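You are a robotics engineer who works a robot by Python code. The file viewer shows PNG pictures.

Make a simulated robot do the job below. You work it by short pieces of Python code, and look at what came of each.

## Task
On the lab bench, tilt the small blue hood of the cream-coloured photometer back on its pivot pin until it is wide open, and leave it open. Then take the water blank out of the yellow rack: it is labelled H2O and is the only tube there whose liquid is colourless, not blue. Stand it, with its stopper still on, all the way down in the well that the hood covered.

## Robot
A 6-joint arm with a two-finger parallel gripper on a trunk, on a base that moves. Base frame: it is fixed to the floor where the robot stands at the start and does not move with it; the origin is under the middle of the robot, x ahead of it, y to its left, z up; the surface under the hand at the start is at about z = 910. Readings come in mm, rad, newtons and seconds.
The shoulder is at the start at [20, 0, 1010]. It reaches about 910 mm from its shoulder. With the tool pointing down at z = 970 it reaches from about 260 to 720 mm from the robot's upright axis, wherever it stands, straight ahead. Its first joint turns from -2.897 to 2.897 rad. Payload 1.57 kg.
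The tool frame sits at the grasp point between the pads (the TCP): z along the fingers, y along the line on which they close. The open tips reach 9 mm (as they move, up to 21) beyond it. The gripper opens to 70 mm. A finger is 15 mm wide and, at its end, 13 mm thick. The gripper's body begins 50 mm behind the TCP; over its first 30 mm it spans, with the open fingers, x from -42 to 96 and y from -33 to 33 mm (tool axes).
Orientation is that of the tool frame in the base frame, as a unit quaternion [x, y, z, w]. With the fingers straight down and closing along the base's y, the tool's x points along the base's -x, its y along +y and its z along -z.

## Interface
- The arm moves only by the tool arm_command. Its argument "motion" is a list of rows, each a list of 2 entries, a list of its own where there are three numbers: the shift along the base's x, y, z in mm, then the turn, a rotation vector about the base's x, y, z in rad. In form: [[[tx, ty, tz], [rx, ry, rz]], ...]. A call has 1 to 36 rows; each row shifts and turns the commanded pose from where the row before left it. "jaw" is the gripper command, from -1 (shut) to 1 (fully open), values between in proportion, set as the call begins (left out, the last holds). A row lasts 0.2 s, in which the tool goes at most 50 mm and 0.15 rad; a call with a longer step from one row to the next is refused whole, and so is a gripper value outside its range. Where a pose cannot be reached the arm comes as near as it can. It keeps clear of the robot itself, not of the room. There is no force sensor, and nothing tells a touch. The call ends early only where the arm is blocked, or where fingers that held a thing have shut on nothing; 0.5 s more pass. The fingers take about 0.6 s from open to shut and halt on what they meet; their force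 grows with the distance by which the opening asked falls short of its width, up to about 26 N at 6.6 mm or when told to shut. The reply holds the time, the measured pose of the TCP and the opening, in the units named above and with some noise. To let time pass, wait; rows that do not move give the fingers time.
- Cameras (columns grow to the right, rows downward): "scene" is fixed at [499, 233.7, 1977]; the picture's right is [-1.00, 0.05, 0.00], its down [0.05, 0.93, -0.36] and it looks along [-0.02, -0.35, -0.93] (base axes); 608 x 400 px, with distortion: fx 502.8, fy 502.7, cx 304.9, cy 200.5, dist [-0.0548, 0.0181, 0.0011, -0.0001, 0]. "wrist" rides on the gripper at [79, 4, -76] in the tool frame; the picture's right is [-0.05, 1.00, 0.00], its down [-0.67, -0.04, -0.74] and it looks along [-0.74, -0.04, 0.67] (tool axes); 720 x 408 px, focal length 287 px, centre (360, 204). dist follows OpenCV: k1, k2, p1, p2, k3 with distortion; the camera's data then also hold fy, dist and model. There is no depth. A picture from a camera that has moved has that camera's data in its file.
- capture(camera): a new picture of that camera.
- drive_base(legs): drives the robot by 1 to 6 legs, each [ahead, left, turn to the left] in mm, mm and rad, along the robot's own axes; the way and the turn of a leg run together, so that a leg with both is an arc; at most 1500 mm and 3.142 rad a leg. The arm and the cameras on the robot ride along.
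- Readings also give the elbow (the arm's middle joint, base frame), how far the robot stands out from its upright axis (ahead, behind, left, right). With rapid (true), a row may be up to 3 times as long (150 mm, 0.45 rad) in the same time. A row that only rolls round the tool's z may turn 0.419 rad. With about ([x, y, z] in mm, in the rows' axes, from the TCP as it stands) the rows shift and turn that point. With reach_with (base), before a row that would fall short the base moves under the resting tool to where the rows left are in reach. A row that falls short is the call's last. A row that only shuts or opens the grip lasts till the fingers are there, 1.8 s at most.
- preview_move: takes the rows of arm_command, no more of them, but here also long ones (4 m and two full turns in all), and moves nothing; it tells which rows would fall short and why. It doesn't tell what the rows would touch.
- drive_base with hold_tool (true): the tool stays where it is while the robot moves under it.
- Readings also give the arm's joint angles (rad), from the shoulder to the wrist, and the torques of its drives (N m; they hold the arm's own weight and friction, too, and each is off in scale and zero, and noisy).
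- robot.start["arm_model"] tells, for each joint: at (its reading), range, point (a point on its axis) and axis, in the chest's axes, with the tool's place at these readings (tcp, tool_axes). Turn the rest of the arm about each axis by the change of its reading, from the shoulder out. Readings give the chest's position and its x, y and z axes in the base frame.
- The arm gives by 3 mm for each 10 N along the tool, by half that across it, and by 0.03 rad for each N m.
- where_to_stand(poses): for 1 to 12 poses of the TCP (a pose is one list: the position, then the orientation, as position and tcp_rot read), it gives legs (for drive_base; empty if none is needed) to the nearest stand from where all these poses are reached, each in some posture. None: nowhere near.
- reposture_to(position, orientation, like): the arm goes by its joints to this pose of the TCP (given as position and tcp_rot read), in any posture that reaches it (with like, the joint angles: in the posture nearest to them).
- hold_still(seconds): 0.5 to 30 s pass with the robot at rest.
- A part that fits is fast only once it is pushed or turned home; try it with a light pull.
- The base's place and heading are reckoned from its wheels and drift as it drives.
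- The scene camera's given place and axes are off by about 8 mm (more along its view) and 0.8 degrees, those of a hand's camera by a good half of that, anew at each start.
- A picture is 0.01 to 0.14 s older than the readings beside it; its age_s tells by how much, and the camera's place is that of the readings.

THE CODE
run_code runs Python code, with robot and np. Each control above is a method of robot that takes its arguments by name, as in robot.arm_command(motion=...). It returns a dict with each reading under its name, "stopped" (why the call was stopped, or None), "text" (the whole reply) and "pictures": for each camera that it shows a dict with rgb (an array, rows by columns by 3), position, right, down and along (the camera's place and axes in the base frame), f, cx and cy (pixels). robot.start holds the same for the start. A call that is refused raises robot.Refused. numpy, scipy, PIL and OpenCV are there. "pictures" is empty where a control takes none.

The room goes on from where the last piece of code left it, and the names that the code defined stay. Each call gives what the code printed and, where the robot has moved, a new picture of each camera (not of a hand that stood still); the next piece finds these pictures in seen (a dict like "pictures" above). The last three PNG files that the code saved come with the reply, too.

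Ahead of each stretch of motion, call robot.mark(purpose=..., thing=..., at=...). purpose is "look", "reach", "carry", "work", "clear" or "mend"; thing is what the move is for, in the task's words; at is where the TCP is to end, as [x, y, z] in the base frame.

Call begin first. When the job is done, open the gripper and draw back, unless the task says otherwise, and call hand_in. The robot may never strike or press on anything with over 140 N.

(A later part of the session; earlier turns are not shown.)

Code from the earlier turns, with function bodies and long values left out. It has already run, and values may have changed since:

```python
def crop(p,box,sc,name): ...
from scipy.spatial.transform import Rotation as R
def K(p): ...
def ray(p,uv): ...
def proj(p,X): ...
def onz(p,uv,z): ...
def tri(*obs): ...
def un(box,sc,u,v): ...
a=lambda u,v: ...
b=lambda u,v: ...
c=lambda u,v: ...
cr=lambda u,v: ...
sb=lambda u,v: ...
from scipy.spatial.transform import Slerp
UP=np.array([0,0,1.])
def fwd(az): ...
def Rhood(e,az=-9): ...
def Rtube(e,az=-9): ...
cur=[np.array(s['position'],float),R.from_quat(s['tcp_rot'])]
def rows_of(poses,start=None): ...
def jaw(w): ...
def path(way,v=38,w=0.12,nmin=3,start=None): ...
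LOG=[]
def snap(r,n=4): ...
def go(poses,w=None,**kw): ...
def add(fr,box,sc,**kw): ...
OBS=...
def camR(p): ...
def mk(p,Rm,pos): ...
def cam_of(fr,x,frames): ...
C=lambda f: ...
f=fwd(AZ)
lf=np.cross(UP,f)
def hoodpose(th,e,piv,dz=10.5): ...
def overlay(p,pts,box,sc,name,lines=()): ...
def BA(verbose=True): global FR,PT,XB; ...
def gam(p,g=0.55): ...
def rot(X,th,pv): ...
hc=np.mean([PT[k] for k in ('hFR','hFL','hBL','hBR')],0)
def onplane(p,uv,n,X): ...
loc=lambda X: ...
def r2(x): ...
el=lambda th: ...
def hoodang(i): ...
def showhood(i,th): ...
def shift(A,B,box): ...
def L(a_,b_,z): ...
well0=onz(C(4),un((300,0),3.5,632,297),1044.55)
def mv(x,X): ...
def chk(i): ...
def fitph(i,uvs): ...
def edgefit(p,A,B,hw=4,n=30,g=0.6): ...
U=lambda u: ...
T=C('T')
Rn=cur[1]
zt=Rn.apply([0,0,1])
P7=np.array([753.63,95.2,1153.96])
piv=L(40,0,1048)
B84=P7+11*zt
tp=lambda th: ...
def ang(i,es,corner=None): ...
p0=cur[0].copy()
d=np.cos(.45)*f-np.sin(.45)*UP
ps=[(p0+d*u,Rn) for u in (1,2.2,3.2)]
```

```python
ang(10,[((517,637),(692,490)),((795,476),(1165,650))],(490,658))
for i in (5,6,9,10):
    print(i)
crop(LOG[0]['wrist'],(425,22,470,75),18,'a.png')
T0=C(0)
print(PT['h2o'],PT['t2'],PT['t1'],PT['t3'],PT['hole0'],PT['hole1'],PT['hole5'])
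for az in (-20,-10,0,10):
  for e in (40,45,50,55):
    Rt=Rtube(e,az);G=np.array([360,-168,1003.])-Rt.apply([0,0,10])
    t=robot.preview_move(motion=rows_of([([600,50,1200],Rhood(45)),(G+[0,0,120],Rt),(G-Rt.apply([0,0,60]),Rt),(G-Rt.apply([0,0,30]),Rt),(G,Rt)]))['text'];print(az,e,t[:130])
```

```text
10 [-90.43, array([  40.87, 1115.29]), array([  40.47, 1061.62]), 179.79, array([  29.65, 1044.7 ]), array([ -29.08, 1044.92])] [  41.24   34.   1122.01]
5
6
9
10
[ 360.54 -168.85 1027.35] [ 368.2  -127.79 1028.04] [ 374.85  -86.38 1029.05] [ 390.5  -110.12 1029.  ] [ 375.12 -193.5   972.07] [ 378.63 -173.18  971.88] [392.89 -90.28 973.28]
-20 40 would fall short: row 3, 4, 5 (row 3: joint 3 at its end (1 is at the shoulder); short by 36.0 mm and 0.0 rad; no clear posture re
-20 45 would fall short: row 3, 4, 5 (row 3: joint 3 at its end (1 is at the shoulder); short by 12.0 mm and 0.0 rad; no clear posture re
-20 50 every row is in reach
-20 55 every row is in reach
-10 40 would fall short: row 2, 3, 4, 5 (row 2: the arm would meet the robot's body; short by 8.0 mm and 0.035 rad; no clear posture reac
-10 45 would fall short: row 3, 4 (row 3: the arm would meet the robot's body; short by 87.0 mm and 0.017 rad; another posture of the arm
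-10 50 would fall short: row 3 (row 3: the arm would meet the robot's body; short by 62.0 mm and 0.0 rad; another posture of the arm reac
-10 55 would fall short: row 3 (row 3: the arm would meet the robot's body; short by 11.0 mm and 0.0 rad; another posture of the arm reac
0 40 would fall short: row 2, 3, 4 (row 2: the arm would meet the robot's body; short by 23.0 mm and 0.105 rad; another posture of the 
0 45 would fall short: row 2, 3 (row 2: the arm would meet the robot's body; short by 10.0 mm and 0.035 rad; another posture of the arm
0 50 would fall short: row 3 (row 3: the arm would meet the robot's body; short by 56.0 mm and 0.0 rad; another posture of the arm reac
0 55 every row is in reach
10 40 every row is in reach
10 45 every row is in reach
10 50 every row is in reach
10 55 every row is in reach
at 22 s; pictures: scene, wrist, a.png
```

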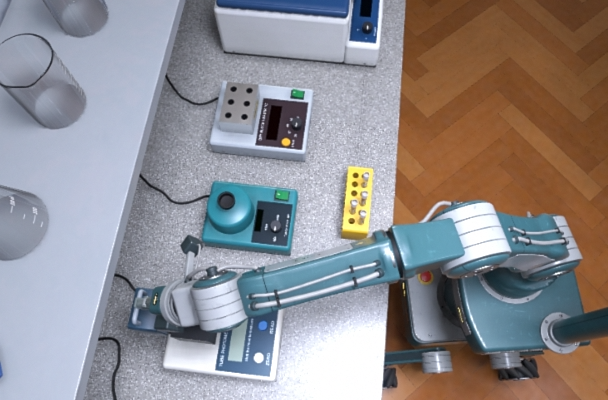

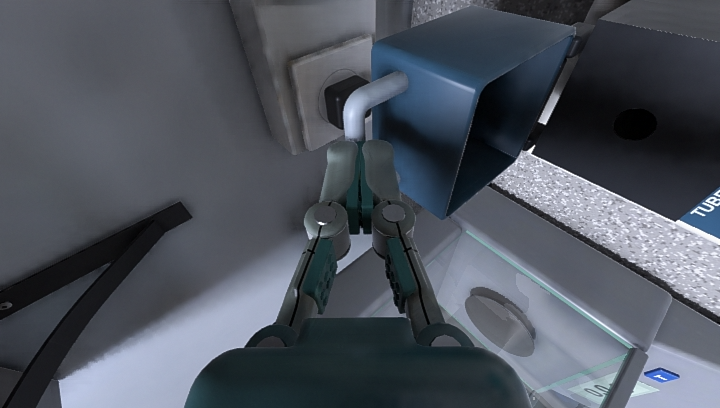

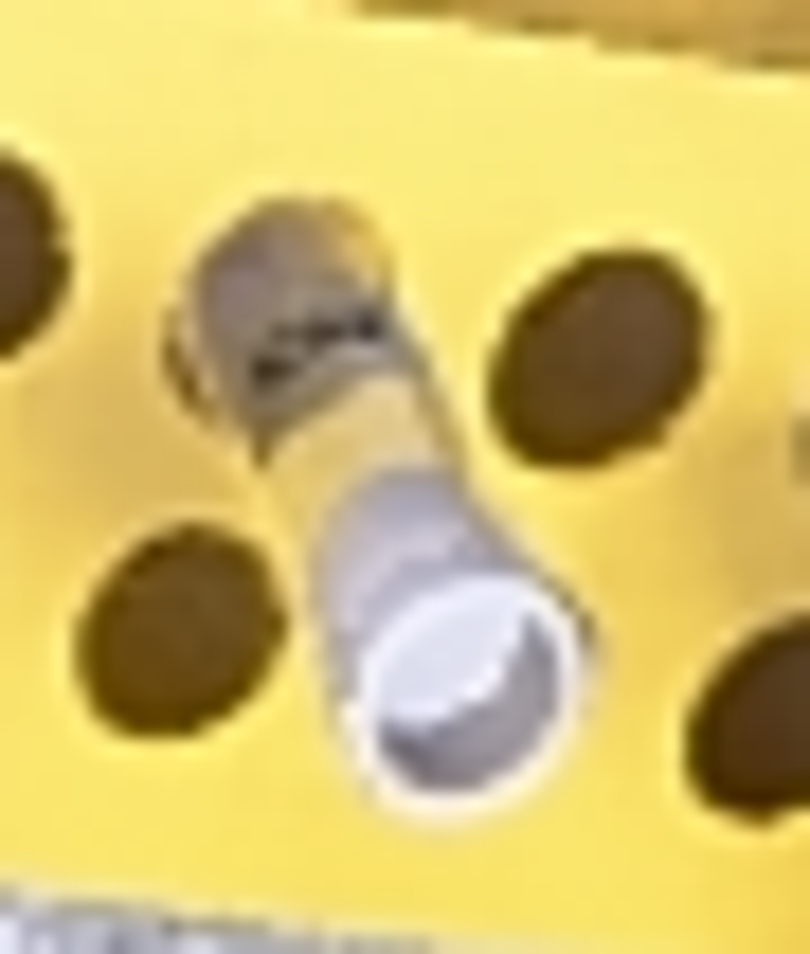

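```python
p0=cur[0].copy()
ps=[(p0-zt*u,Rn) for u in (1.5,4,10,22,38)]
Rt=Rtube(65,-10);tz=Rt.apply([0,0,1])
top=PT['h2o'].copy()
G=top-28*UP-Rt.apply([2,0,21]);pre1=G-75*tz
ps2=path([([560,-20,1175],Slerp([0,1],R.concatenate([Rn,Rt]))(0.45)),(pre1,Rt)],start=[ps[-1][0],Rn])
t=robot.preview_move(motion=rows_of(ps+ps2+[(G,Rt),(G+[0,0,90],Rt),([698,106,1160],Rt),([698,106,1070],Rt)]))['text'];print(t,G,pre1,len(ps2))
if 'every row' in t:
    robot.mark(purpose='clear',thing='blue hood of the photometer',at=ps[-1][0].tolist())
    r=go(ps);chk(11)
    robot.mark(purpose='reach',thing='water blank (H2O tube) in the yellow rack',at=pre1.tolist())
    r=go(ps2,w=30);chk(12)
    overlay(C(12),[PT[k] for k in ('h2o','t1','t2','t3','hole0','hole1','hole5')],(260,0,620,240),4,'a.png')
```

```text
every row is in reach [ 353.59 -167.62 1019.23] [ 322.37 -162.12 1087.2 ] 16
stopped None pos [730.2, 99.0, 1181.4] cmd [ 731.33   99.01 1183.03] roterr [-0.0025, 0.0001, 0.0034] w 0.0 
q [-0.211, 0.545, 0.0, 1.103, -0.433, 0.726, -0.984] tau [0.75, -19.85, 0.42, -10.86, -0.42, -0.75, 0.0]
zero [ 0.06 -0.87  0.99]; read x; pFL [ 0.18 -1.08  0.98]; pBL [-0.01 -0.57  0.99]; dFL [-0.04 -0.69  0.99]; rear [ 0.13 -0.09  0.99]; 
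stopped None pos [324.5, -162.4, 1086.7] cmd [ 322.37 -162.12 1087.2 ] roterr [0.0033, 0.0011, 0.003] w 30.1 
q [0.59, -0.312, 0.0, 2.285, 0.248, 0.784, -0.559] tau [0.17, -3.75, 0.45, -9.94, 0.07, -0.5, 0.06]
zero [ 0.04 -0.96  1.  ]; read [-0.48 -1.15  0.99]; pFL [ 0.18 -1.08  0.98]; pBL [ 0.06 -0.53  0.99]; dFL [-0.03 -0.72  1.  ]; rear [0.   0.01 1.  ];
at 28 s; pictures: scene, wrist, a.png
```

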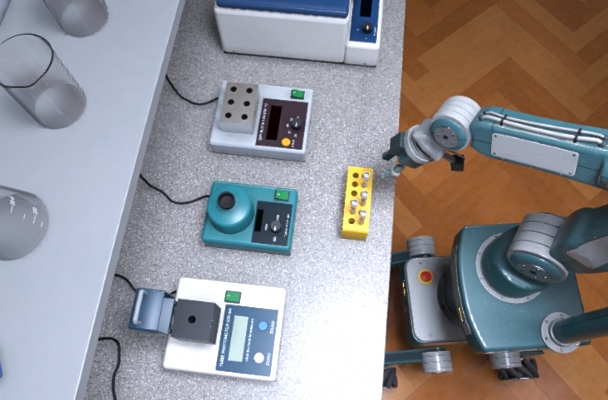

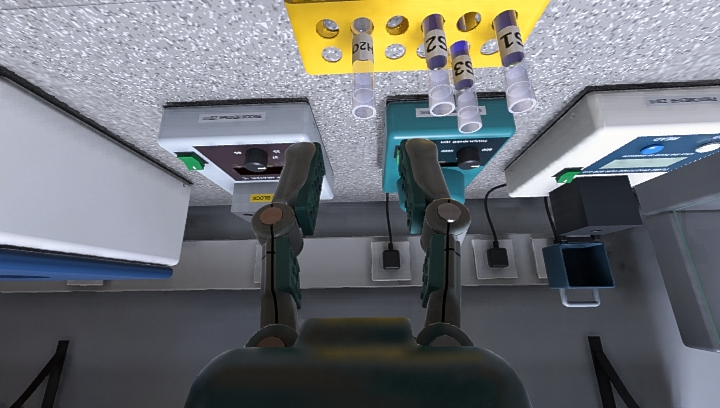

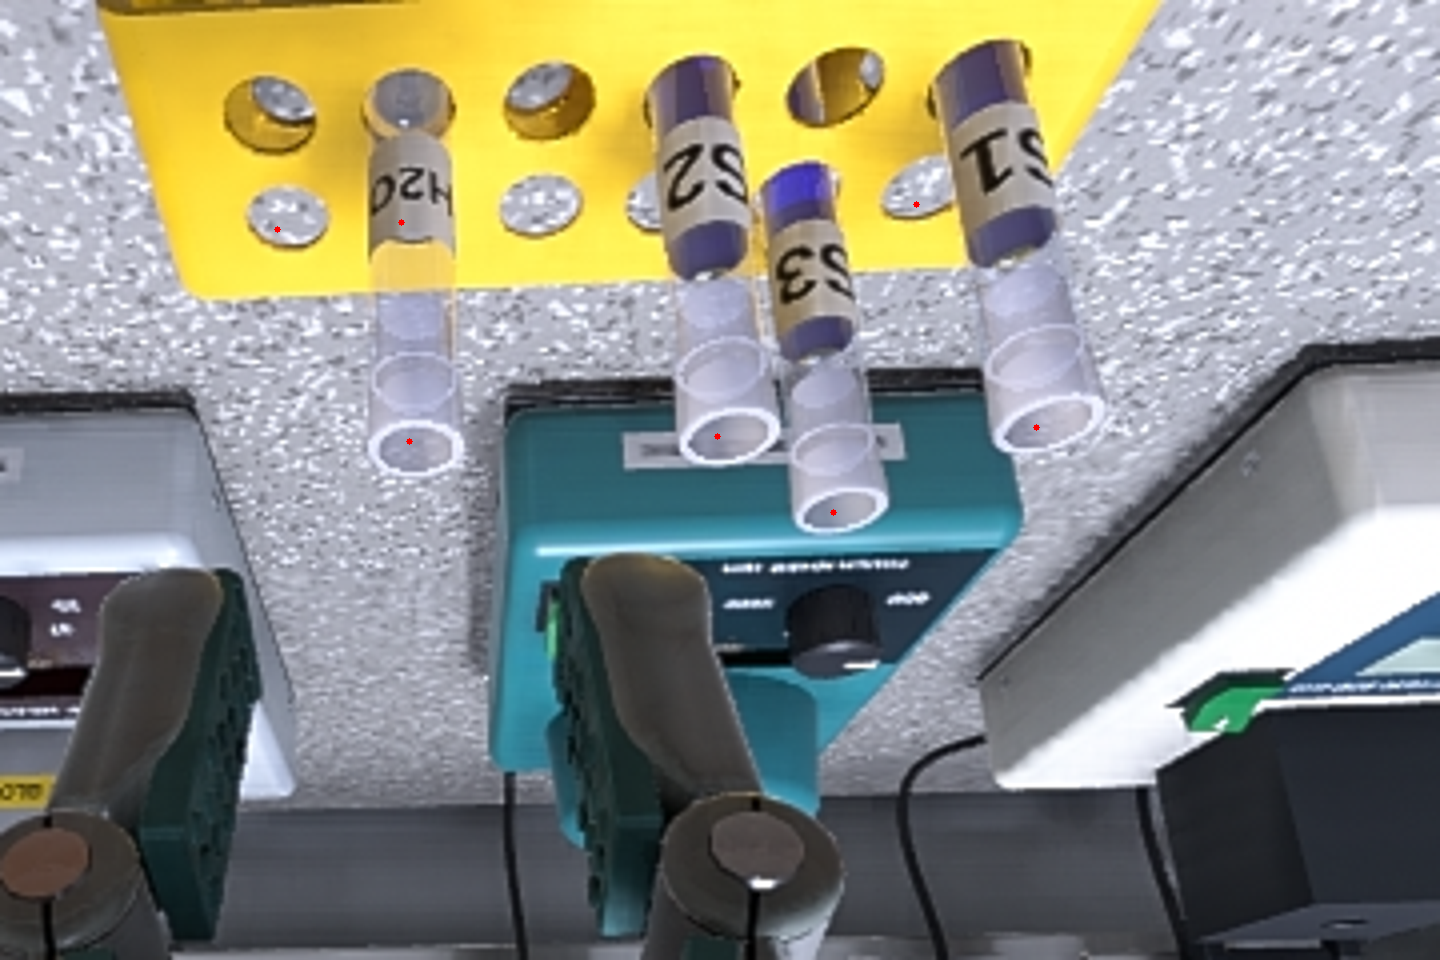

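```python
add(12,(260,0),4,h2o=(416,447),t2=(729,436),t1=(1049,423),t3=(841,508),hole0=(287,216),hole2=(540,206),f0=(270,114),f2=(549,100),f4=(835,87),f1=(408,108))
add(0,(380,0),3.5,f0=(149,128),f4=(397,164))
add(0,(425,22),18,f2=(600,358),f1=(278,318))
add(0,(380,0),3.5,hole2=(250,207)); OBS.pop()
add('S',(320,150),9,hole2=(307,389))
# photometer in its present place
add(8,(280,0),3,nBL=(692,359),nFL=(1043,502),nW=(929,255),npBL=(1062,526),T=(1064,988))
add(7,(280,0),3,nBR=(921,65),nBL=(729,463),nFL=(1158,668),nW=(1033,377),T=(1128,1123))
add(9,(280,0),3,nBR=(937,57),nBL=(743,459),nW=(1048,369),T=(1135,1121))
add(6,(280,0),3,nBR=(950,71),nBL=(749,475),nFL=(1190,678),nW=(1066,388),T=(1143,1122))
crop(gam(LOG[12]['scene'],.7),(160,285,230,355),12,'a.png')
crop(gam(LOG[12]['wrist'],.55),(530,160,660,320),6,'b.png')
crop(gam(LOG[11]['wrist'],.55),(280,0,720,400),3,'c.png')
```

```text
at 28 s; pictures: a.png, b.png, c.png
```

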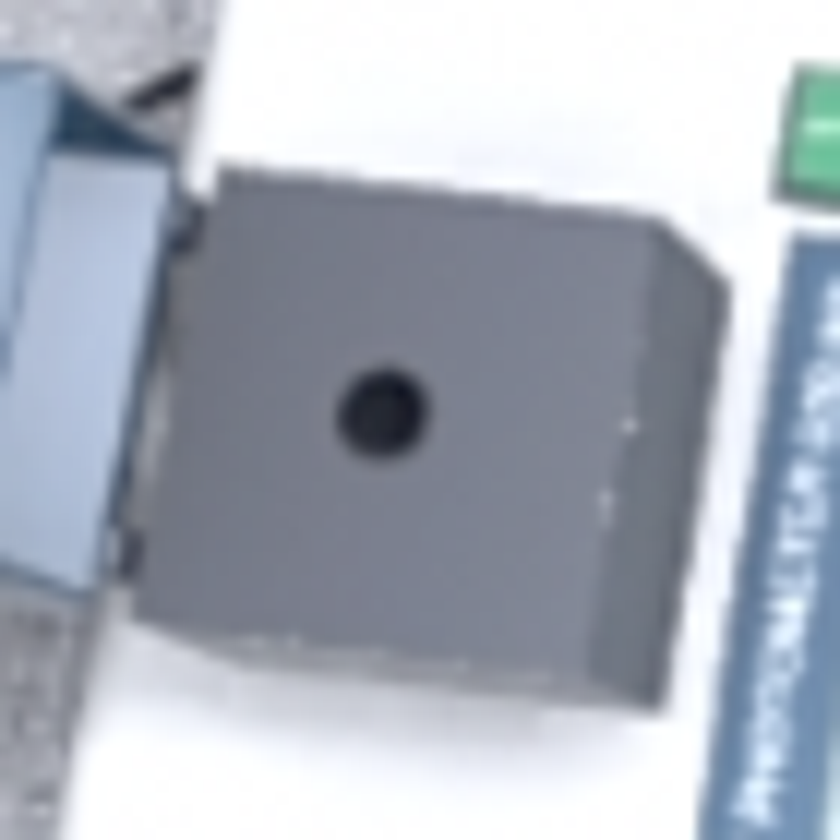

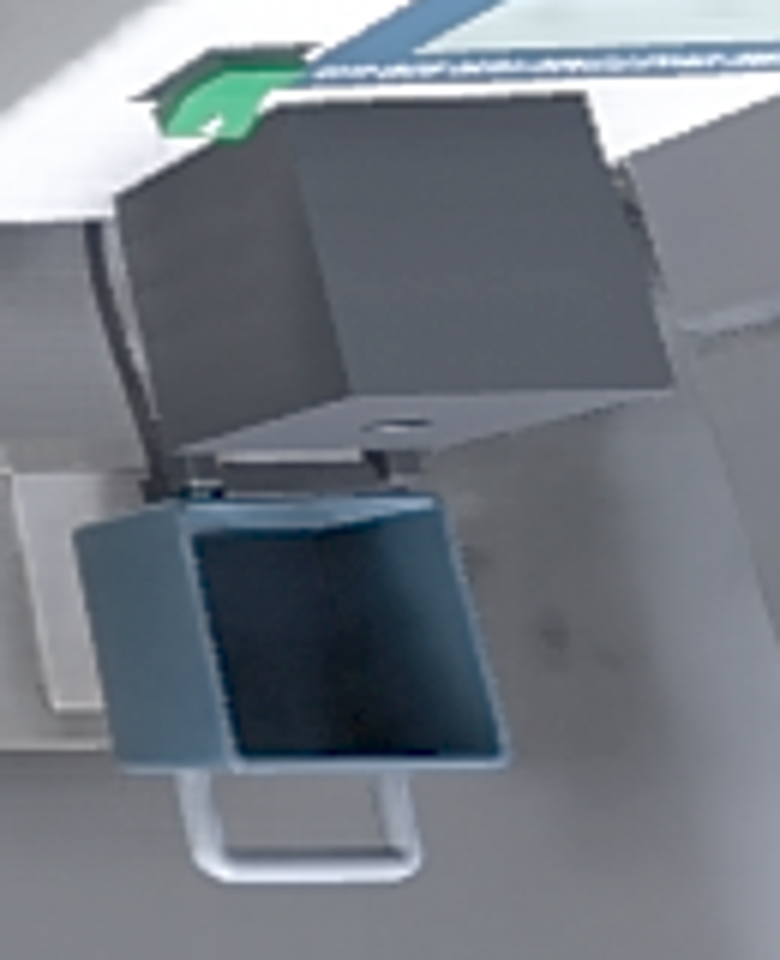

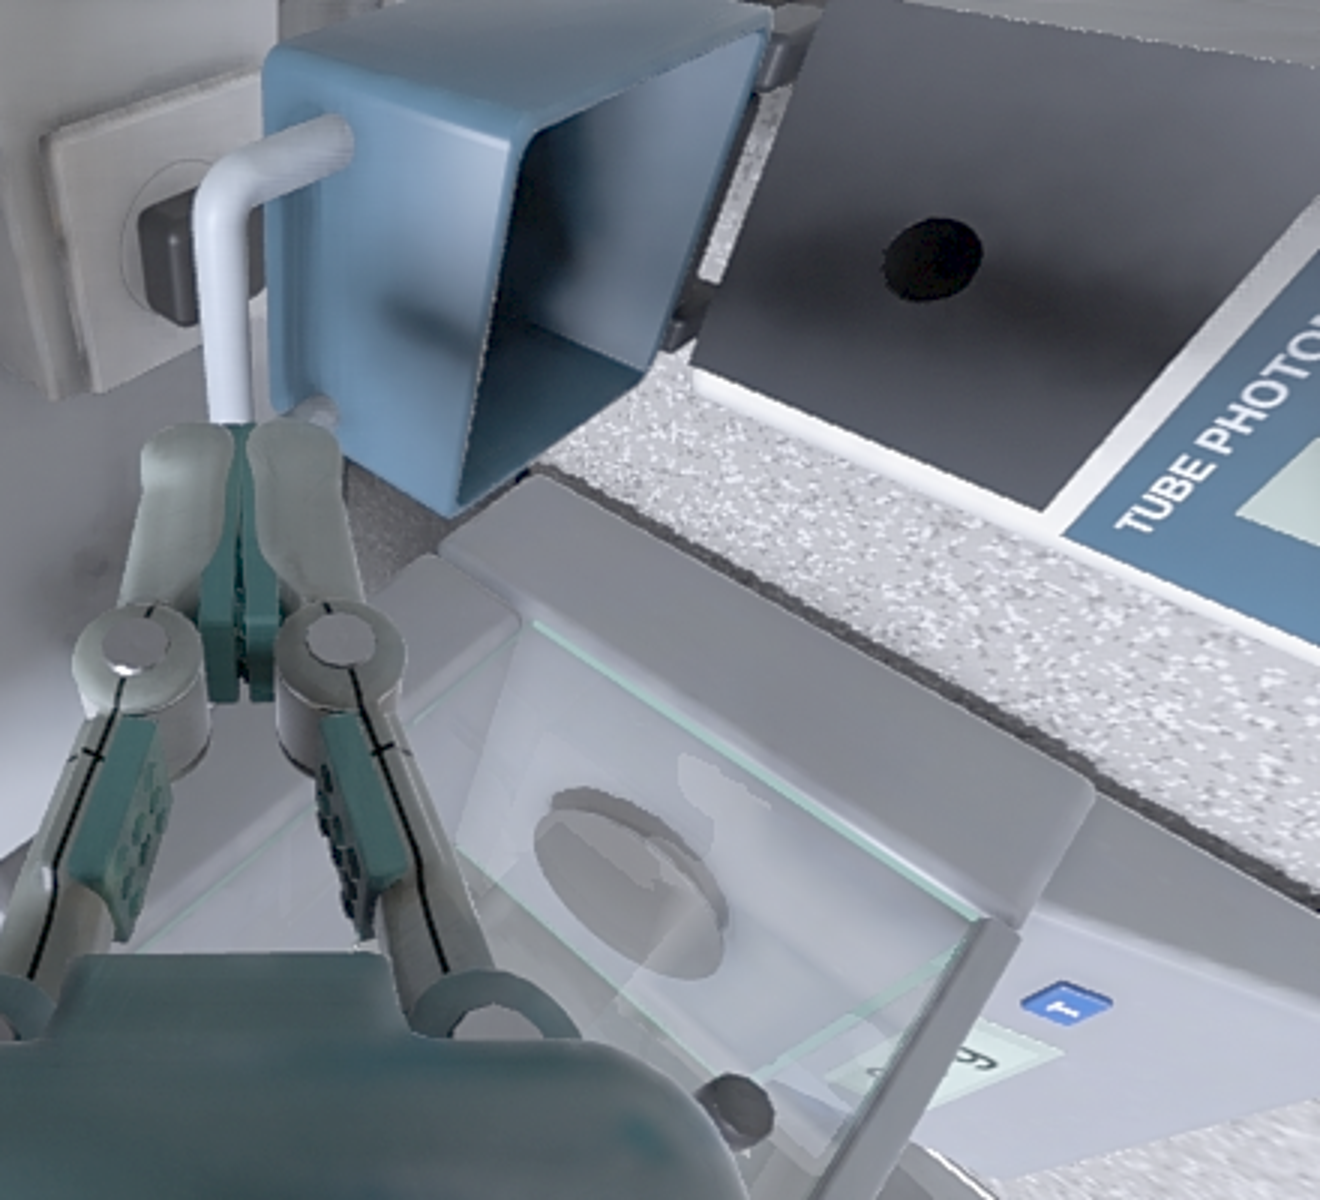

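```python
add('S',(160,285),12,nBR=(218,162),nFR=(657,212),nFL=(583,672),nBL=(132,620),nW=(383,413),nbFL=(663,715),nbFR=(732,280))
add(12,(530,160),6,nFR=(351,395),nFL=(674,388),nBR=(167,453),nW=(398,428),nbFL=(585,92),nbFR=(286,97))
add(11,(280,0),3,nBL=(690,364),nFL=(1045,512),nW=(933,260),npBL=(1064,534),T=(1067,1003))
BA(['h2o','t1','t2','t3','hole0','hole1','hole2','hole5','f0','f1','f2','f4','nW','nFR','nFL','nBR','nBL','nbFL','bFR','dry'])
p=C(12);V=lambda u:un((260,0),4,*u)
top=PT['h2o'];f10=fwd(-10)
print('stopper dia',np.linalg.norm(onz(p,V((368,447)),top[2])-onz(p,V((464,447)),top[2])))
print('hole dia',np.linalg.norm(onz(p,V((224,114)),PT['f0'][2])-onz(p,V((316,114)),PT['f0'][2])))
for n,u in dict(labL=(367,200),labR=(454,200),rim=(415,378),plug=(412,320),hole=(408,108),top=(416,447)).items(): print(n,onplane(p,V(u),f10,top))
```

```text
cost 67.82100408742092 wrist [-0.68  1.26  7.3 ] [-0.15  0.06 -0.59] scene [ 2.31  0.07 -1.71] [-0.38 -0.3   0.26] sym [[  9.62  25.53 -20.3 ]
 [  7.6   46.68 -29.89]]
frame 0 [ 0.07 -0.18 -0.4 ] [ 0.05  0.05 -0.01]
frame 1 [-0.39 -0.39  0.42] [ 0.04 -0.1   0.03]
frame 2 [ 0.05 -0.27  0.92] [0.02 0.02 0.01]
frame 3 [-0.74  0.53 -0.47] [-0.02  0.06 -0.1 ]
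frame 4 [ 0.46  0.74 -0.01] [-0.04  0.04  0.03]
frame 6 [ 0.74  0.19 -0.37] [ 0.02 -0.02  0.02]
frame 7 [-0.36  0.1   0.7 ] [-0.05 -0.01 -0.  ]
frame 8 [ 0.36 -1.48  0.59] [ 0.06  0.01 -0.02]
frame 9 [-0.63  0.25 -0.38] [-0.03  0.   -0.  ]
frame 11 [ 0.11  0.33 -0.42] [0.01 0.01 0.01]
frame 12 [-0.54  0.09  0.04] [-0.07 -0.04  0.05]
bFR [533.79  45.37 922.32] [(0, 0.3), (1, 0.2)]
dry [ 481.74 -257.88  920.98] [(0, 0.4), ('S', 0.5)]
f0 [ 357.62 -189.27  969.58] [(12, 0.0), (0, 0.0)]
f1 [ 361.53 -168.72  969.47] [(12, 0.1), (0, 0.1)]
f2 [ 364.67 -147.84  969.89] [(12, 0.0), (0, 0.1)]
f4 [ 371.51 -106.36  970.7 ] [(12, 0.1), (0, 0.2)]
h2o [ 361.04 -168.58 1028.92] [('S', 0.6), (0, 0.4), (12, 0.2)]
hole0 [ 376.39 -192.67  970.13] [('S', 0.4), (0, 0.3), (12, 0.2)]
hole1 [ 379.58 -172.53  971.59] [('S', 0.0), (0, 0.0)]
hole2 [ 382.89 -151.2   971.22] [(12, 0.1), ('S', 0.4)]
hole5 [393.78 -89.64 972.91] [('S', 0.0), (0, 0.0)]
nBL [ 746.78  135.39 1042.82] [(8, 0.5), (7, 0.6), (9, 0.4), (6, 0.1), ('S', 0.3), (11, 0.3)]
nBR [ 735.45   66.71 1042.44] [(7, 0.2), (9, 0.1), (6, 0.3), ('S', 0.1), (12, 0.0)]
nFL [ 677.77  146.7  1042.89] [(8, 1.2), (7, 0.3), (6, 0.7), ('S', 0.3), (12, 0.7), (11, 0.2)]
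nFR [ 667.08   77.66 1042.17] [('S', 0.0), (12, 0.0)]
nW [ 708.31  105.87 1043.46] [(8, 0.6), (7, 0.2), (9, 0.1), (6, 0.4), ('S', 0.3), (12, 0.6), (11, 0.2)]
nbFL [678.29 146.75 971.2 ] [('S', 0.1), (12, 0.0)]
t1 [ 375.61  -85.89 1029.12] [('S', 0.3), (0, 0.2), (12, 0.1)]
t2 [ 368.93 -127.27 1028.73] [('S', 0.2), (0, 0.4), (12, 0.2)]
t3 [ 391.24 -109.83 1028.93] [('S', 0.2), (0, 0.1), (12, 0.1)]
stopper dia 13.017286896222737
hole dia 13.887344490814368
labL [ 359.93 -174.85  986.91]
labR [ 362.13 -162.35  987.66]
rim [ 361.05 -168.52 1017.99]
plug [ 361.01 -168.75 1008.34]
hole [ 361.02 -168.65  970.03]
top [ 361.03 -168.59 1029.02]
at 28 s; pictures: none, as the robot has not moved
```

```python
top=np.array([361.1,-168.6,1029.])
G=top-30.5*UP-Rt.apply([2,0,21])
robot.mark(purpose='reach',thing='water blank (H2O tube) in the yellow rack',at=G.tolist())
r=go(path([(G,Rt)],v=15))
overlay(gam(C(13),.8),[PT[k] for k in ('h2o','t1','t2','t3','hole0','f0','f1','f2','f4')]+[top-30.5*UP,top-11*UP],(240,0,560,260),4,'a.png')
```

```text
stopped None pos [354.8, -167.7, 1020.9] cmd [ 354.14 -167.37 1018.38] roterr [0.0033, 0.0011, 0.003] w 30.1 
q [0.548, -0.143, 0.0, 2.34, 0.3, 0.557, -0.597] tau [0.45, -6.86, 0.41, -8.59, 0.17, -0.47, -0.01]
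at 30 s; pictures: scene, wrist, a.png
```

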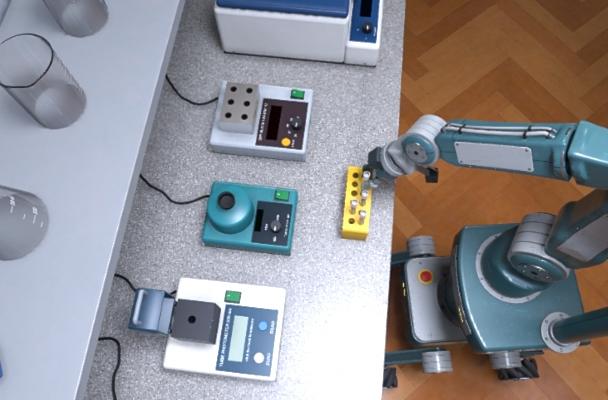

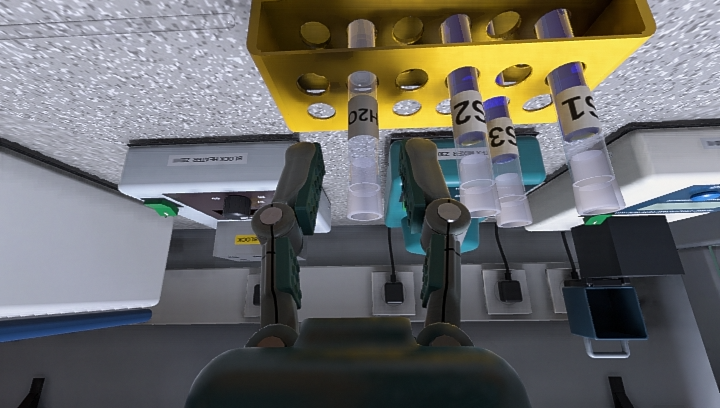

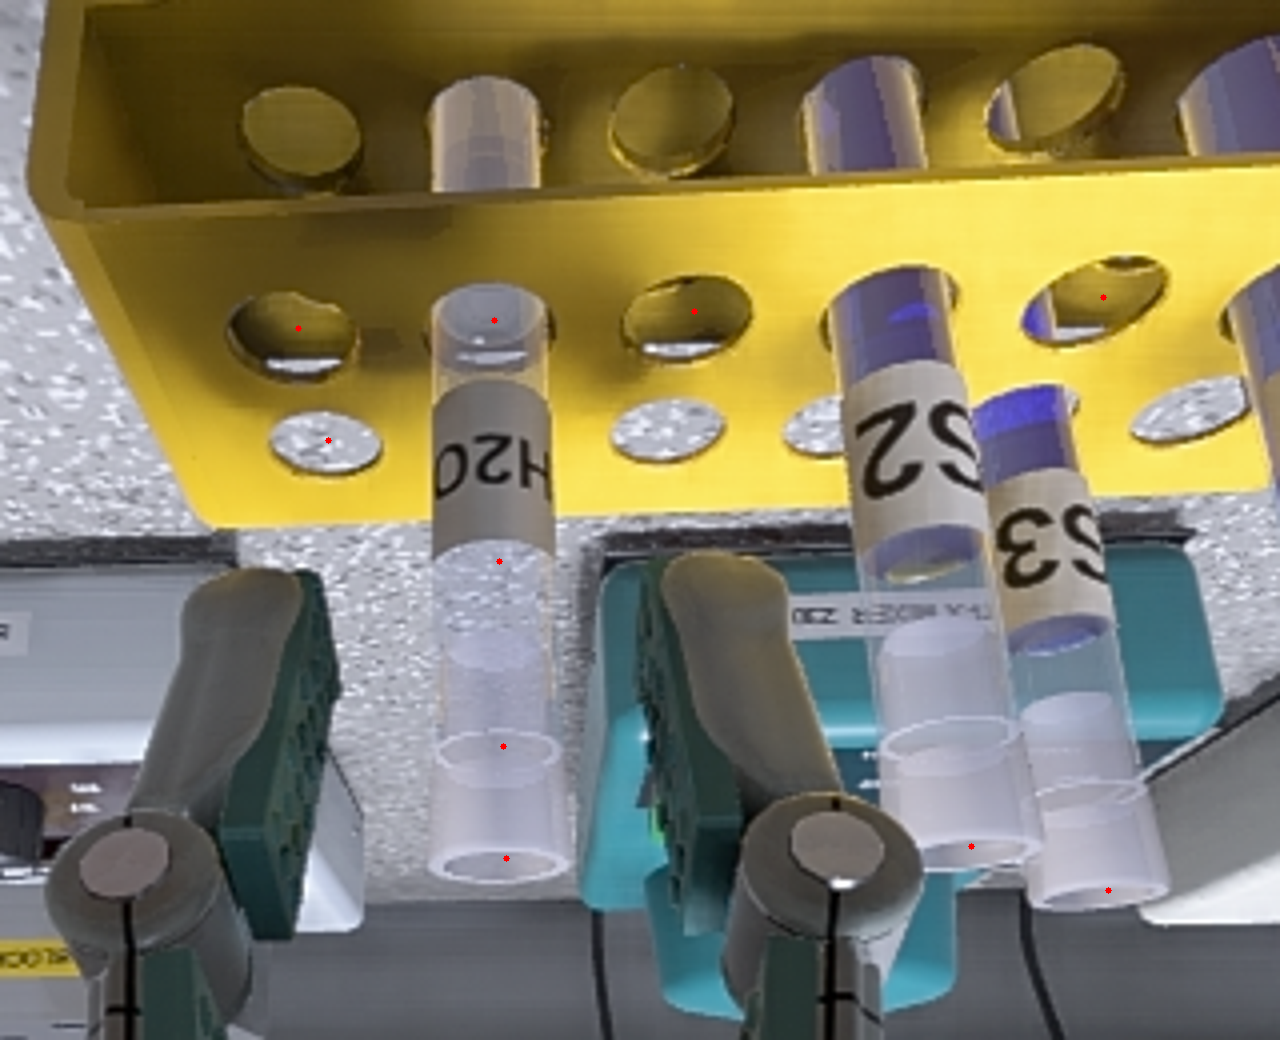

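```python
add(13,(240,0),4,h2o=(501,864),t2=(966,852),t3=(1099,893),hole0=(326,444),hole2=(667,429),f0=(293,336),f2=(687,319),f4=(1094,302),f1=(490,328))
BA(['h2o','f0','f1','f2','f4','nW'])
def intool(i,X):
    p=C(i);T=C('T');return camR(T).apply(camR(p).inv().apply(np.array(X)-p['position']))+T['position']
top=PT['h2o']
print(intool(13,top),intool(13,top-30*UP),intool(13,PT['f1']),intool(13,top-111*UP))
```

```text
cost 69.57556715088442 wrist [-0.67  1.2   7.02] [-0.15  0.06 -0.6 ] scene [ 1.81 -0.2  -1.67] [-0.38 -0.32  0.26] sym [[  9.62  25.63 -20.25]
 [  7.61  46.84 -29.88]]
frame 0 [ 0.01 -0.18 -0.31] [ 0.05  0.04 -0.01]
frame 1 [-0.43 -0.42  0.46] [ 0.04 -0.1   0.03]
frame 2 [ 0.06 -0.28  0.94] [0.03 0.02 0.01]
frame 3 [-0.77  0.53 -0.45] [-0.02  0.06 -0.1 ]
frame 4 [0.46 0.74 0.01] [-0.04  0.04  0.02]
frame 6 [ 0.74  0.18 -0.36] [ 0.02 -0.02  0.02]
frame 7 [-0.36  0.09  0.7 ] [-0.05 -0.01 -0.  ]
frame 8 [ 0.36 -1.48  0.59] [ 0.06  0.01 -0.01]
frame 9 [-0.63  0.25 -0.38] [-0.03  0.   -0.  ]
frame 11 [ 0.11  0.32 -0.43] [0.01 0.01 0.01]
frame 12 [-0.72  0.31  0.22] [-0.07 -0.04  0.03]
frame 13 [ 0.21 -0.19 -0.36] [-0.    0.01  0.02]
f0 [ 357.2  -189.49  970.29] [(12, 0.2), (0, 0.1), (13, 0.1)]
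f1 [ 361.26 -168.86  970.01] [(12, 0.2), (0, 0.1), (13, 0.1)]
f2 [ 364.34 -148.15  970.42] [(12, 0.2), (0, 0.1), (13, 0.1)]
f4 [ 371.53 -106.63  970.66] [(12, 0.1), (0, 0.4), (13, 0.1)]
h2o [ 360.79 -168.76 1029.27] [('S', 0.7), (0, 0.4), (12, 0.1), (13, 0.1)]
nW [ 708.18  105.66 1043.52] [(8, 0.6), (7, 0.2), (9, 0.1), (6, 0.4), ('S', 0.3), (12, 0.6), (11, 0.2)]
[-8.04  1.14 -6.5 ] [ 4.56  1.01 20.72] [16.43  0.87 47.48] [38.61  0.66 94.22]
at 30 s; pictures: none, as the robot has not moved
```

```python
G=cur[0]-2.2*UP+Rt.apply([4.5,0.8,0])
robot.mark(purpose='reach',thing='water blank (H2O tube) in the yellow rack',at=G.tolist())
r=go(path([(G,Rt)],nmin=2),w=20)
r=go([(G,Rt)],w=7)
crop(gam(LOG[-1]['wrist'],.8),(240,0,560,260),4,'a.png');crop(gam(LOG[-2]['wrist'],.8),(240,0,560,260),4,'b.png');print(len(LOG))
```

```text
stopped None pos [350.0, -167.4, 1015.1] cmd [ 350.27 -165.88 1014.28] roterr [0.0033, 0.0011, 0.003] w 20.0 
q [0.552, -0.147, 0.0, 2.36, 0.309, 0.541, -0.611] tau [0.86, -6.68, 0.69, -8.9, 0.15, -0.47, 0.02]
stopped None pos [351.3, -166.5, 1015.5] cmd [ 350.27 -165.88 1014.28] roterr [0.0013, 0.0013, 0.0025] w 12.6 
q [0.55, -0.148, 0.0, 2.36, 0.305, 0.545, -0.609] tau [0.92, -5.62, 0.47, -8.94, 0.13, -0.37, 0.01]
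16
at 32 s; pictures: scene, wrist, a.png, b.png
```

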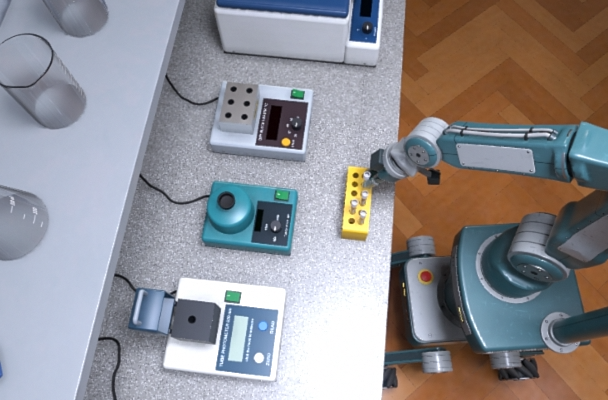

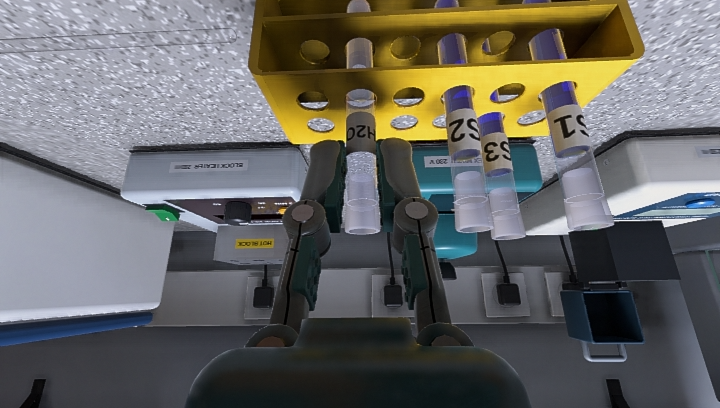

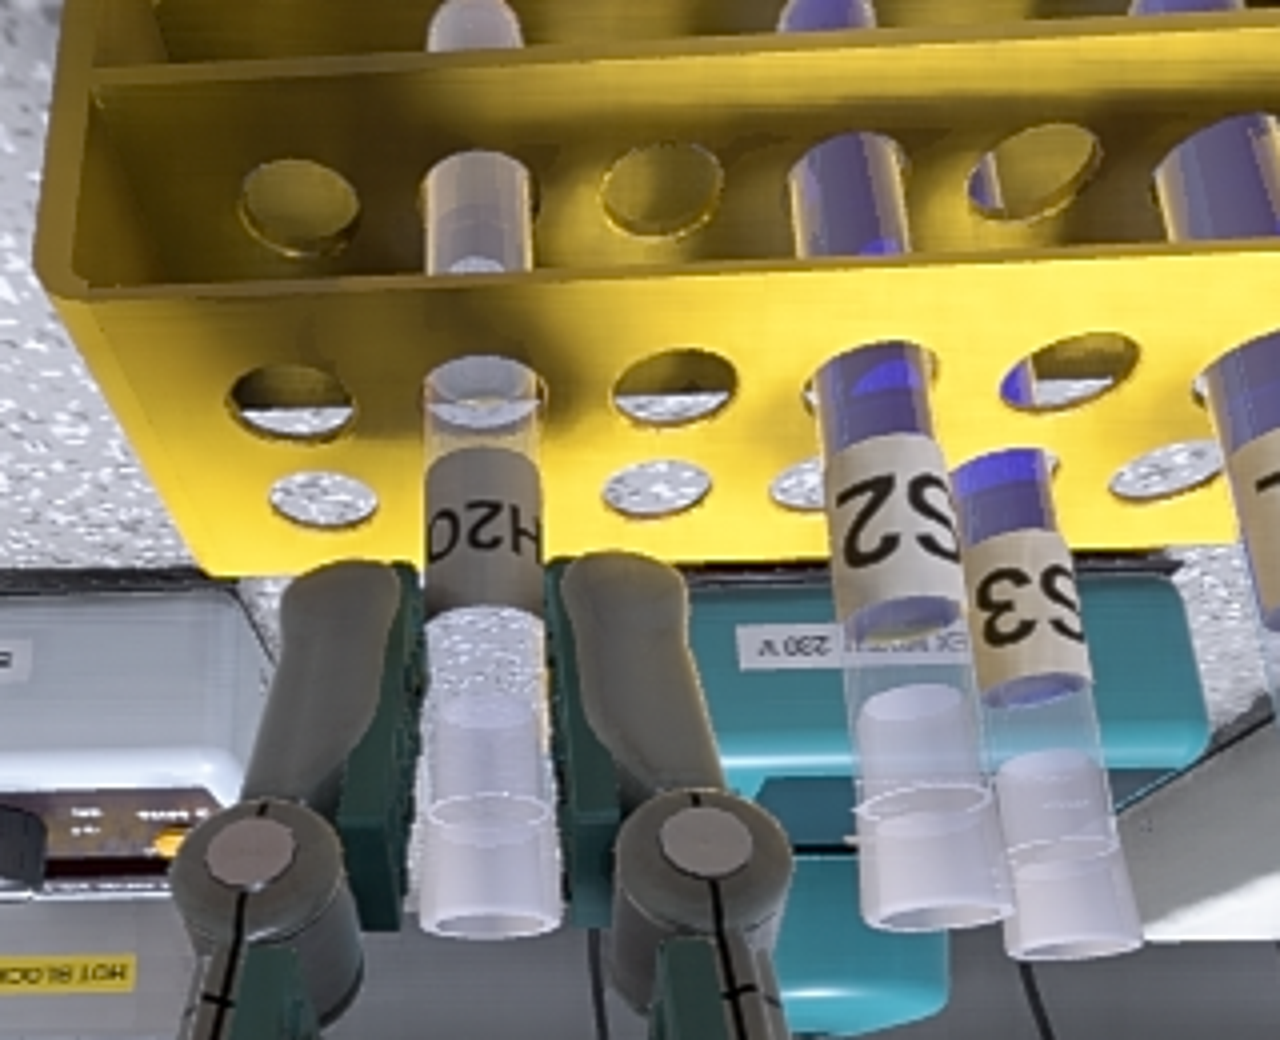

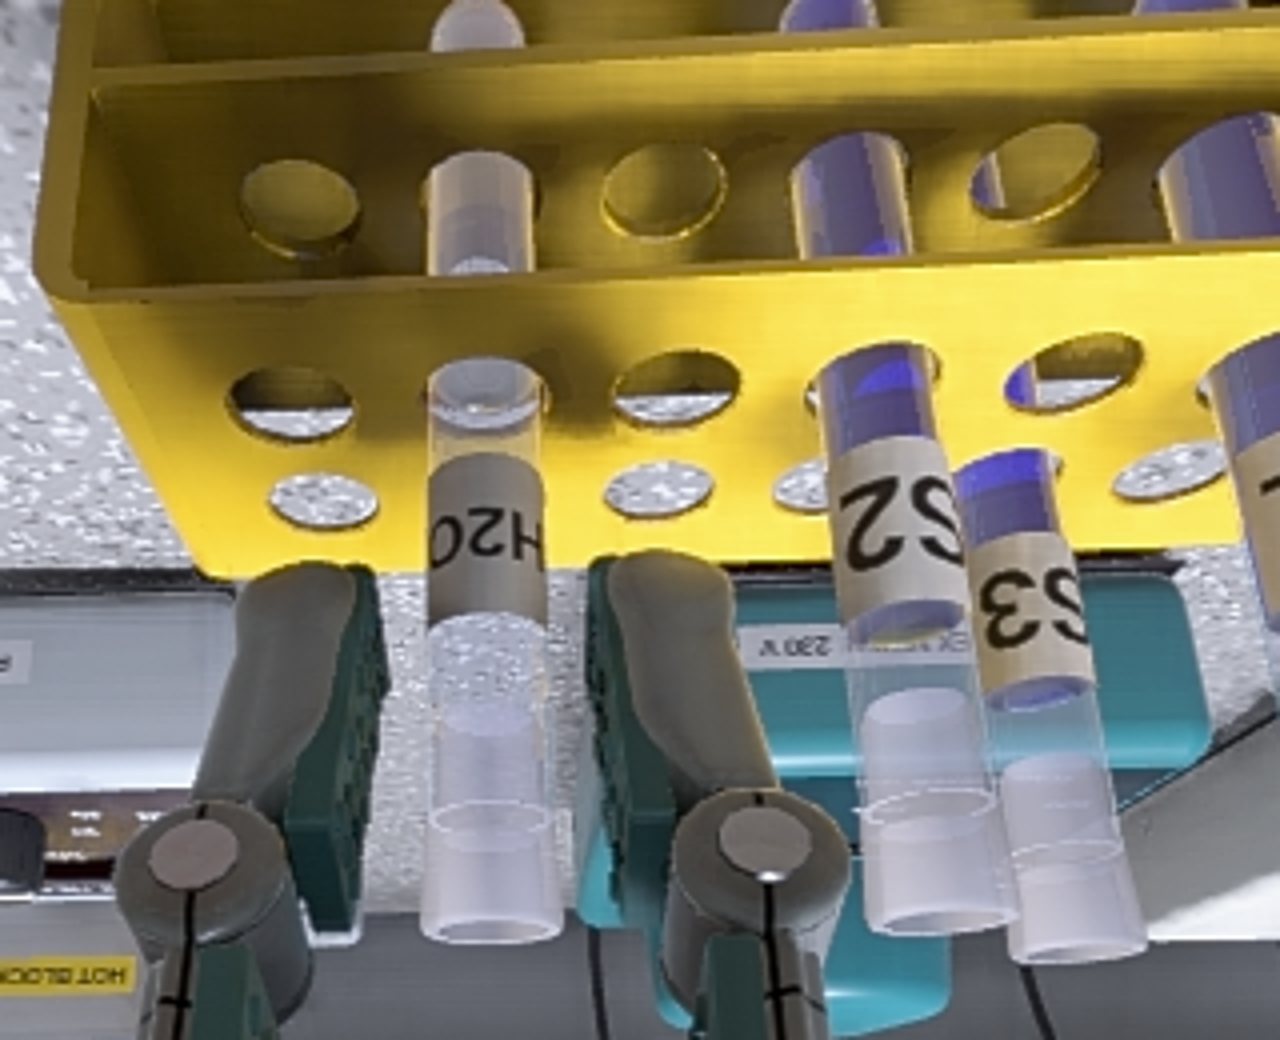

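```python
add(14,(240,0),4,h2o=(492,927),t2=(943,917),t3=(1079,952),hole0=(324,501),hole2=(658,489),f0=(291,405),f2=(676,389),f4=(1074,372),f1=(485,397))
G0=cur[0].copy()
robot.mark(purpose='carry',thing='water blank (H2O tube)',at=(G0+[0,0,125]).tolist())
r=go([(G0+[0,0,u],Rt) for u in (3,9,18,28,39,50,63,80,98,113,122,125)])
print(shift(LOG[0]['scene']['rgb'],LOG[-1]['scene']['rgb'],(338,222,372,243)))
crop(gam(LOG[-1]['wrist'],.8),(240,0,560,260),4,'a.png')
```

```text
stopped None pos [349.0, -168.1, 1139.6] cmd [ 350.27 -165.88 1139.28] roterr [0.0013, 0.0013, 0.0025] w 12.6 
q [0.552, -0.278, 0.0, 2.105, 0.197, 0.916, -0.468] tau [0.59, -5.03, 0.23, -10.24, 0.2, -0.48, -0.01]
[-0.    0.02  1.  ]
at 35 s; pictures: scene, wrist, a.png
```

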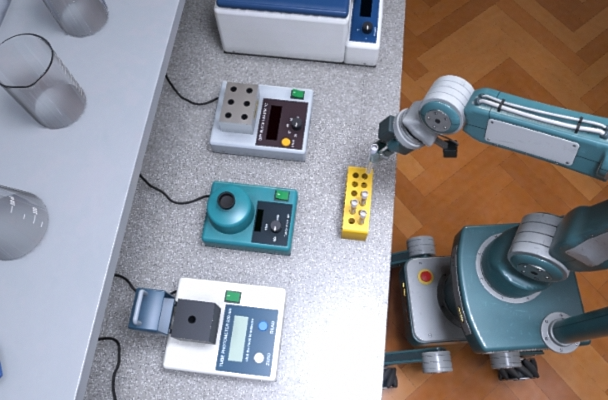

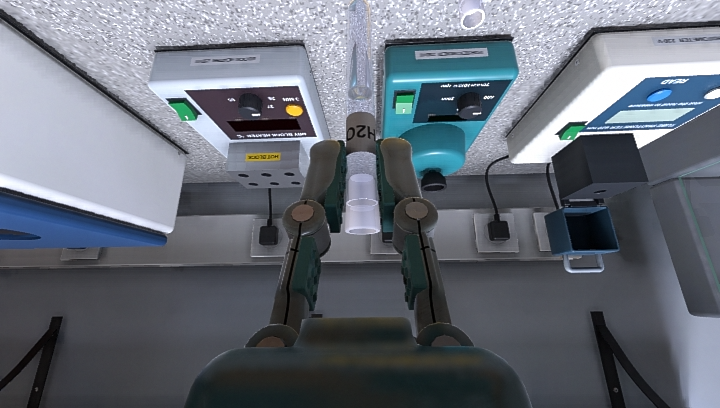

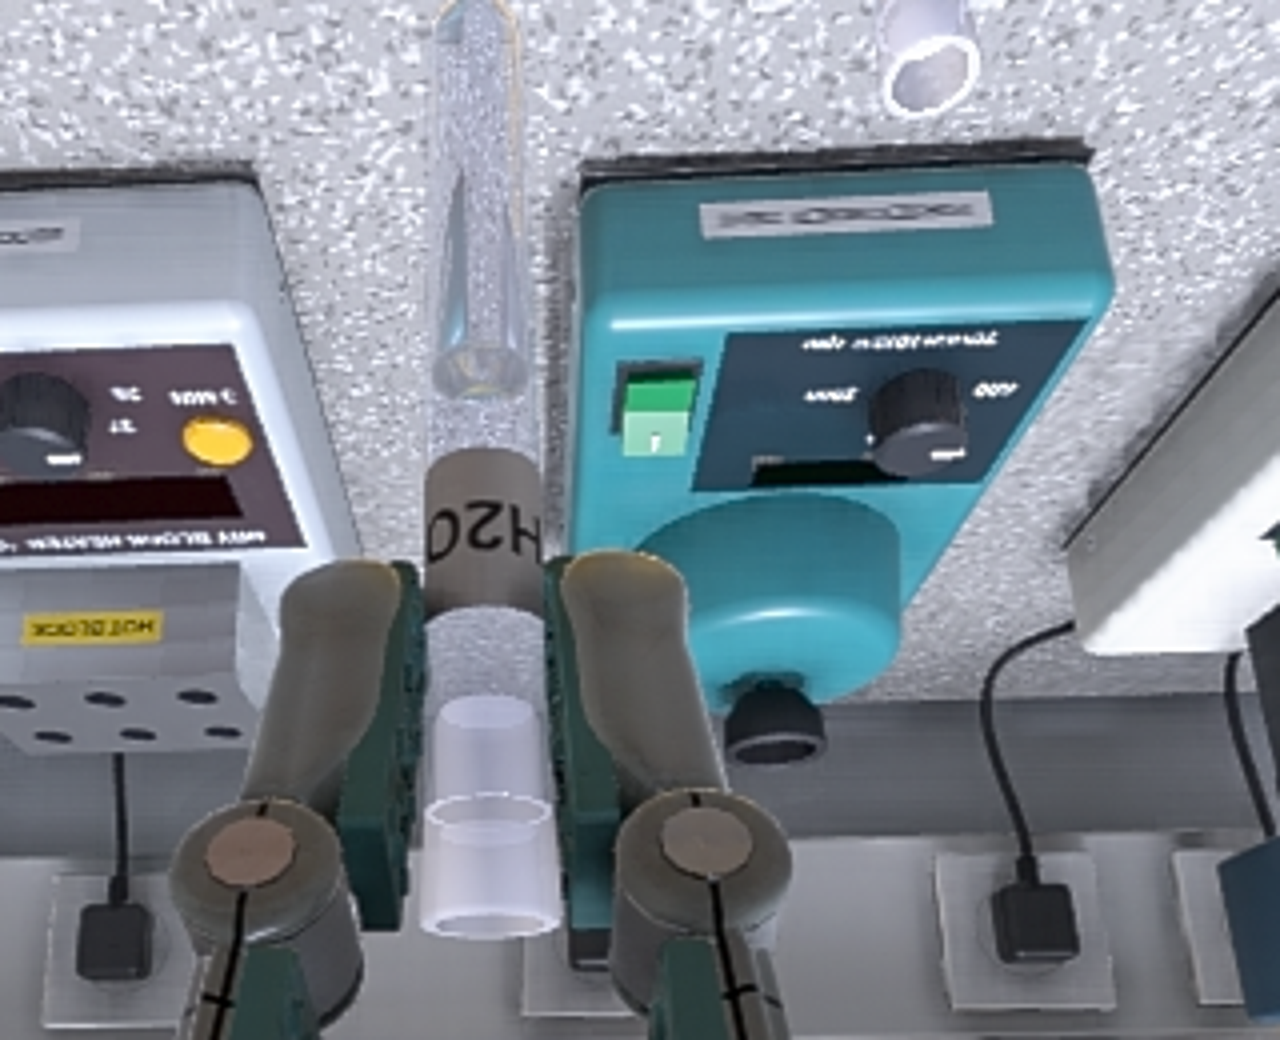

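```python
add(16,(240,0),4,t3=(932,76))
BA(['h2o','f1','nW'])
tubeT=intool(14,PT['h2o']);tubeH=intool(14,PT['f1']);print(tubeT,tubeH,intool(14,PT['f1']-52*UP))
print('bottom',onplane(C(14),un((240,0),4,478,38),fwd(-10),PT['f1']))
off=-Rt.apply(tubeH);print(off,G0-PT['f1'])
H=np.r_[(PT['nW']+(off+G0-PT['f1'])/2)[:2],1152.]
robot.mark(purpose='carry',thing='water blank (H2O tube)',at=H.tolist())
p0=cur[0].copy();m=lambda u,z:np.r_[(p0+(H-p0)*u)[:2],z]
ps=path([(m(.1,1160),Rt),(m(.5,1182),Rt),(m(.9,1168),Rt),(H,Rt)],v=36)
print(np.array([p for p,_ in ps]))
r=go(ps)
overlay(gam(C(17),.6),[PT[k] for k in ('nW','nBL','nBR','nFL','nFR')],(260,0,460,160),6,'a.png')
```

```text
cost 71.05628700292239 wrist [-0.7   1.18  7.28] [-0.17  0.07 -0.6 ] scene [ 1.8  -0.11 -1.64] [-0.39 -0.34  0.24] sym [[  9.62  25.55 -20.25]
 [  7.57  46.73 -29.82]]
frame 0 [-0.07 -0.29 -0.35] [ 0.05  0.05 -0.01]
frame 1 [-0.41 -0.47  0.41] [ 0.04 -0.1   0.03]
frame 2 [ 0.08 -0.3   0.91] [0.03 0.02 0.01]
frame 3 [-0.7   0.52 -0.45] [-0.02  0.05 -0.1 ]
frame 4 [0.47 0.74 0.02] [-0.04  0.04  0.02]
frame 6 [ 0.73  0.17 -0.34] [ 0.02 -0.02  0.02]
frame 7 [-0.36  0.08  0.71] [-0.05 -0.01 -0.  ]
frame 8 [ 0.37 -1.49  0.59] [ 0.06  0.01 -0.02]
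frame 9 [-0.63  0.24 -0.37] [-0.02  0.   -0.  ]
frame 11 [ 0.12  0.32 -0.42] [0.01 0.01 0.01]
frame 12 [-0.71  0.05  0.11] [-0.06 -0.03  0.03]
frame 13 [ 0.21 -0.49 -0.4 ] [-0.    0.03  0.01]
frame 14 [ 0.11  0.4  -0.04] [ 0.   -0.02  0.01]
frame 16 [0.04 0.39 0.23] [-0.02 -0.    0.01]
f1 [ 361.4  -168.78  969.73] [(12, 0.3), (0, 0.1), (13, 0.0), (14, 0.3)]
h2o [ 361.04 -168.78 1028.84] [('S', 0.6), (0, 0.4), (12, 0.2), (13, 0.2), (14, 0.2)]
nW [ 708.35  105.89 1043.29] [(8, 0.6), (7, 0.2), (9, 0.1), (6, 0.4), ('S', 0.3), (12, 0.6), (11, 0.2)]
[-14.63   0.11  -8.89] [ 9.86  0.03 44.91] [31.7  -0.09 92.1 ]
bottom [ 361.4  -168.79  918.15]
[-9.89  1.72 44.87] [-11.14   2.9   44.54]
[[ 358.43 -159.44 1144.55]
 [ 374.86 -146.48 1154.58]
 [ 400.21 -126.49 1166.57]
 [ 426.53 -105.74 1174.3 ]
 [ 453.6   -84.4  1178.74]
 [ 481.17  -62.65 1180.89]
 [ 509.04  -40.68 1181.73]
 [ 536.95  -18.67 1182.25]
 [ 564.75    3.25 1182.55]
 [ 592.29   24.97 1181.79]
 [ 619.47   46.4  1179.08]
 [ 646.15   67.44 1173.52]
 [ 672.24   88.01 1164.26]
 [ 689.33  101.49 1156.24]
 [ 697.84  108.2  1152.  ]]
stopped None pos [698.5, 107.3, 1153.0] cmd [ 697.84  108.2  1152.  ] roterr [-0.0013, -0.0068, 0.0021] w 12.6 
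q [-0.199, 0.656, 0.0, 0.869, -0.168, 1.204, 0.4] tau [1.09, -20.69, 0.38, -10.17, -0.27, -0.39, 0.02]
at 39 s; pictures: scene, wrist, a.png
```

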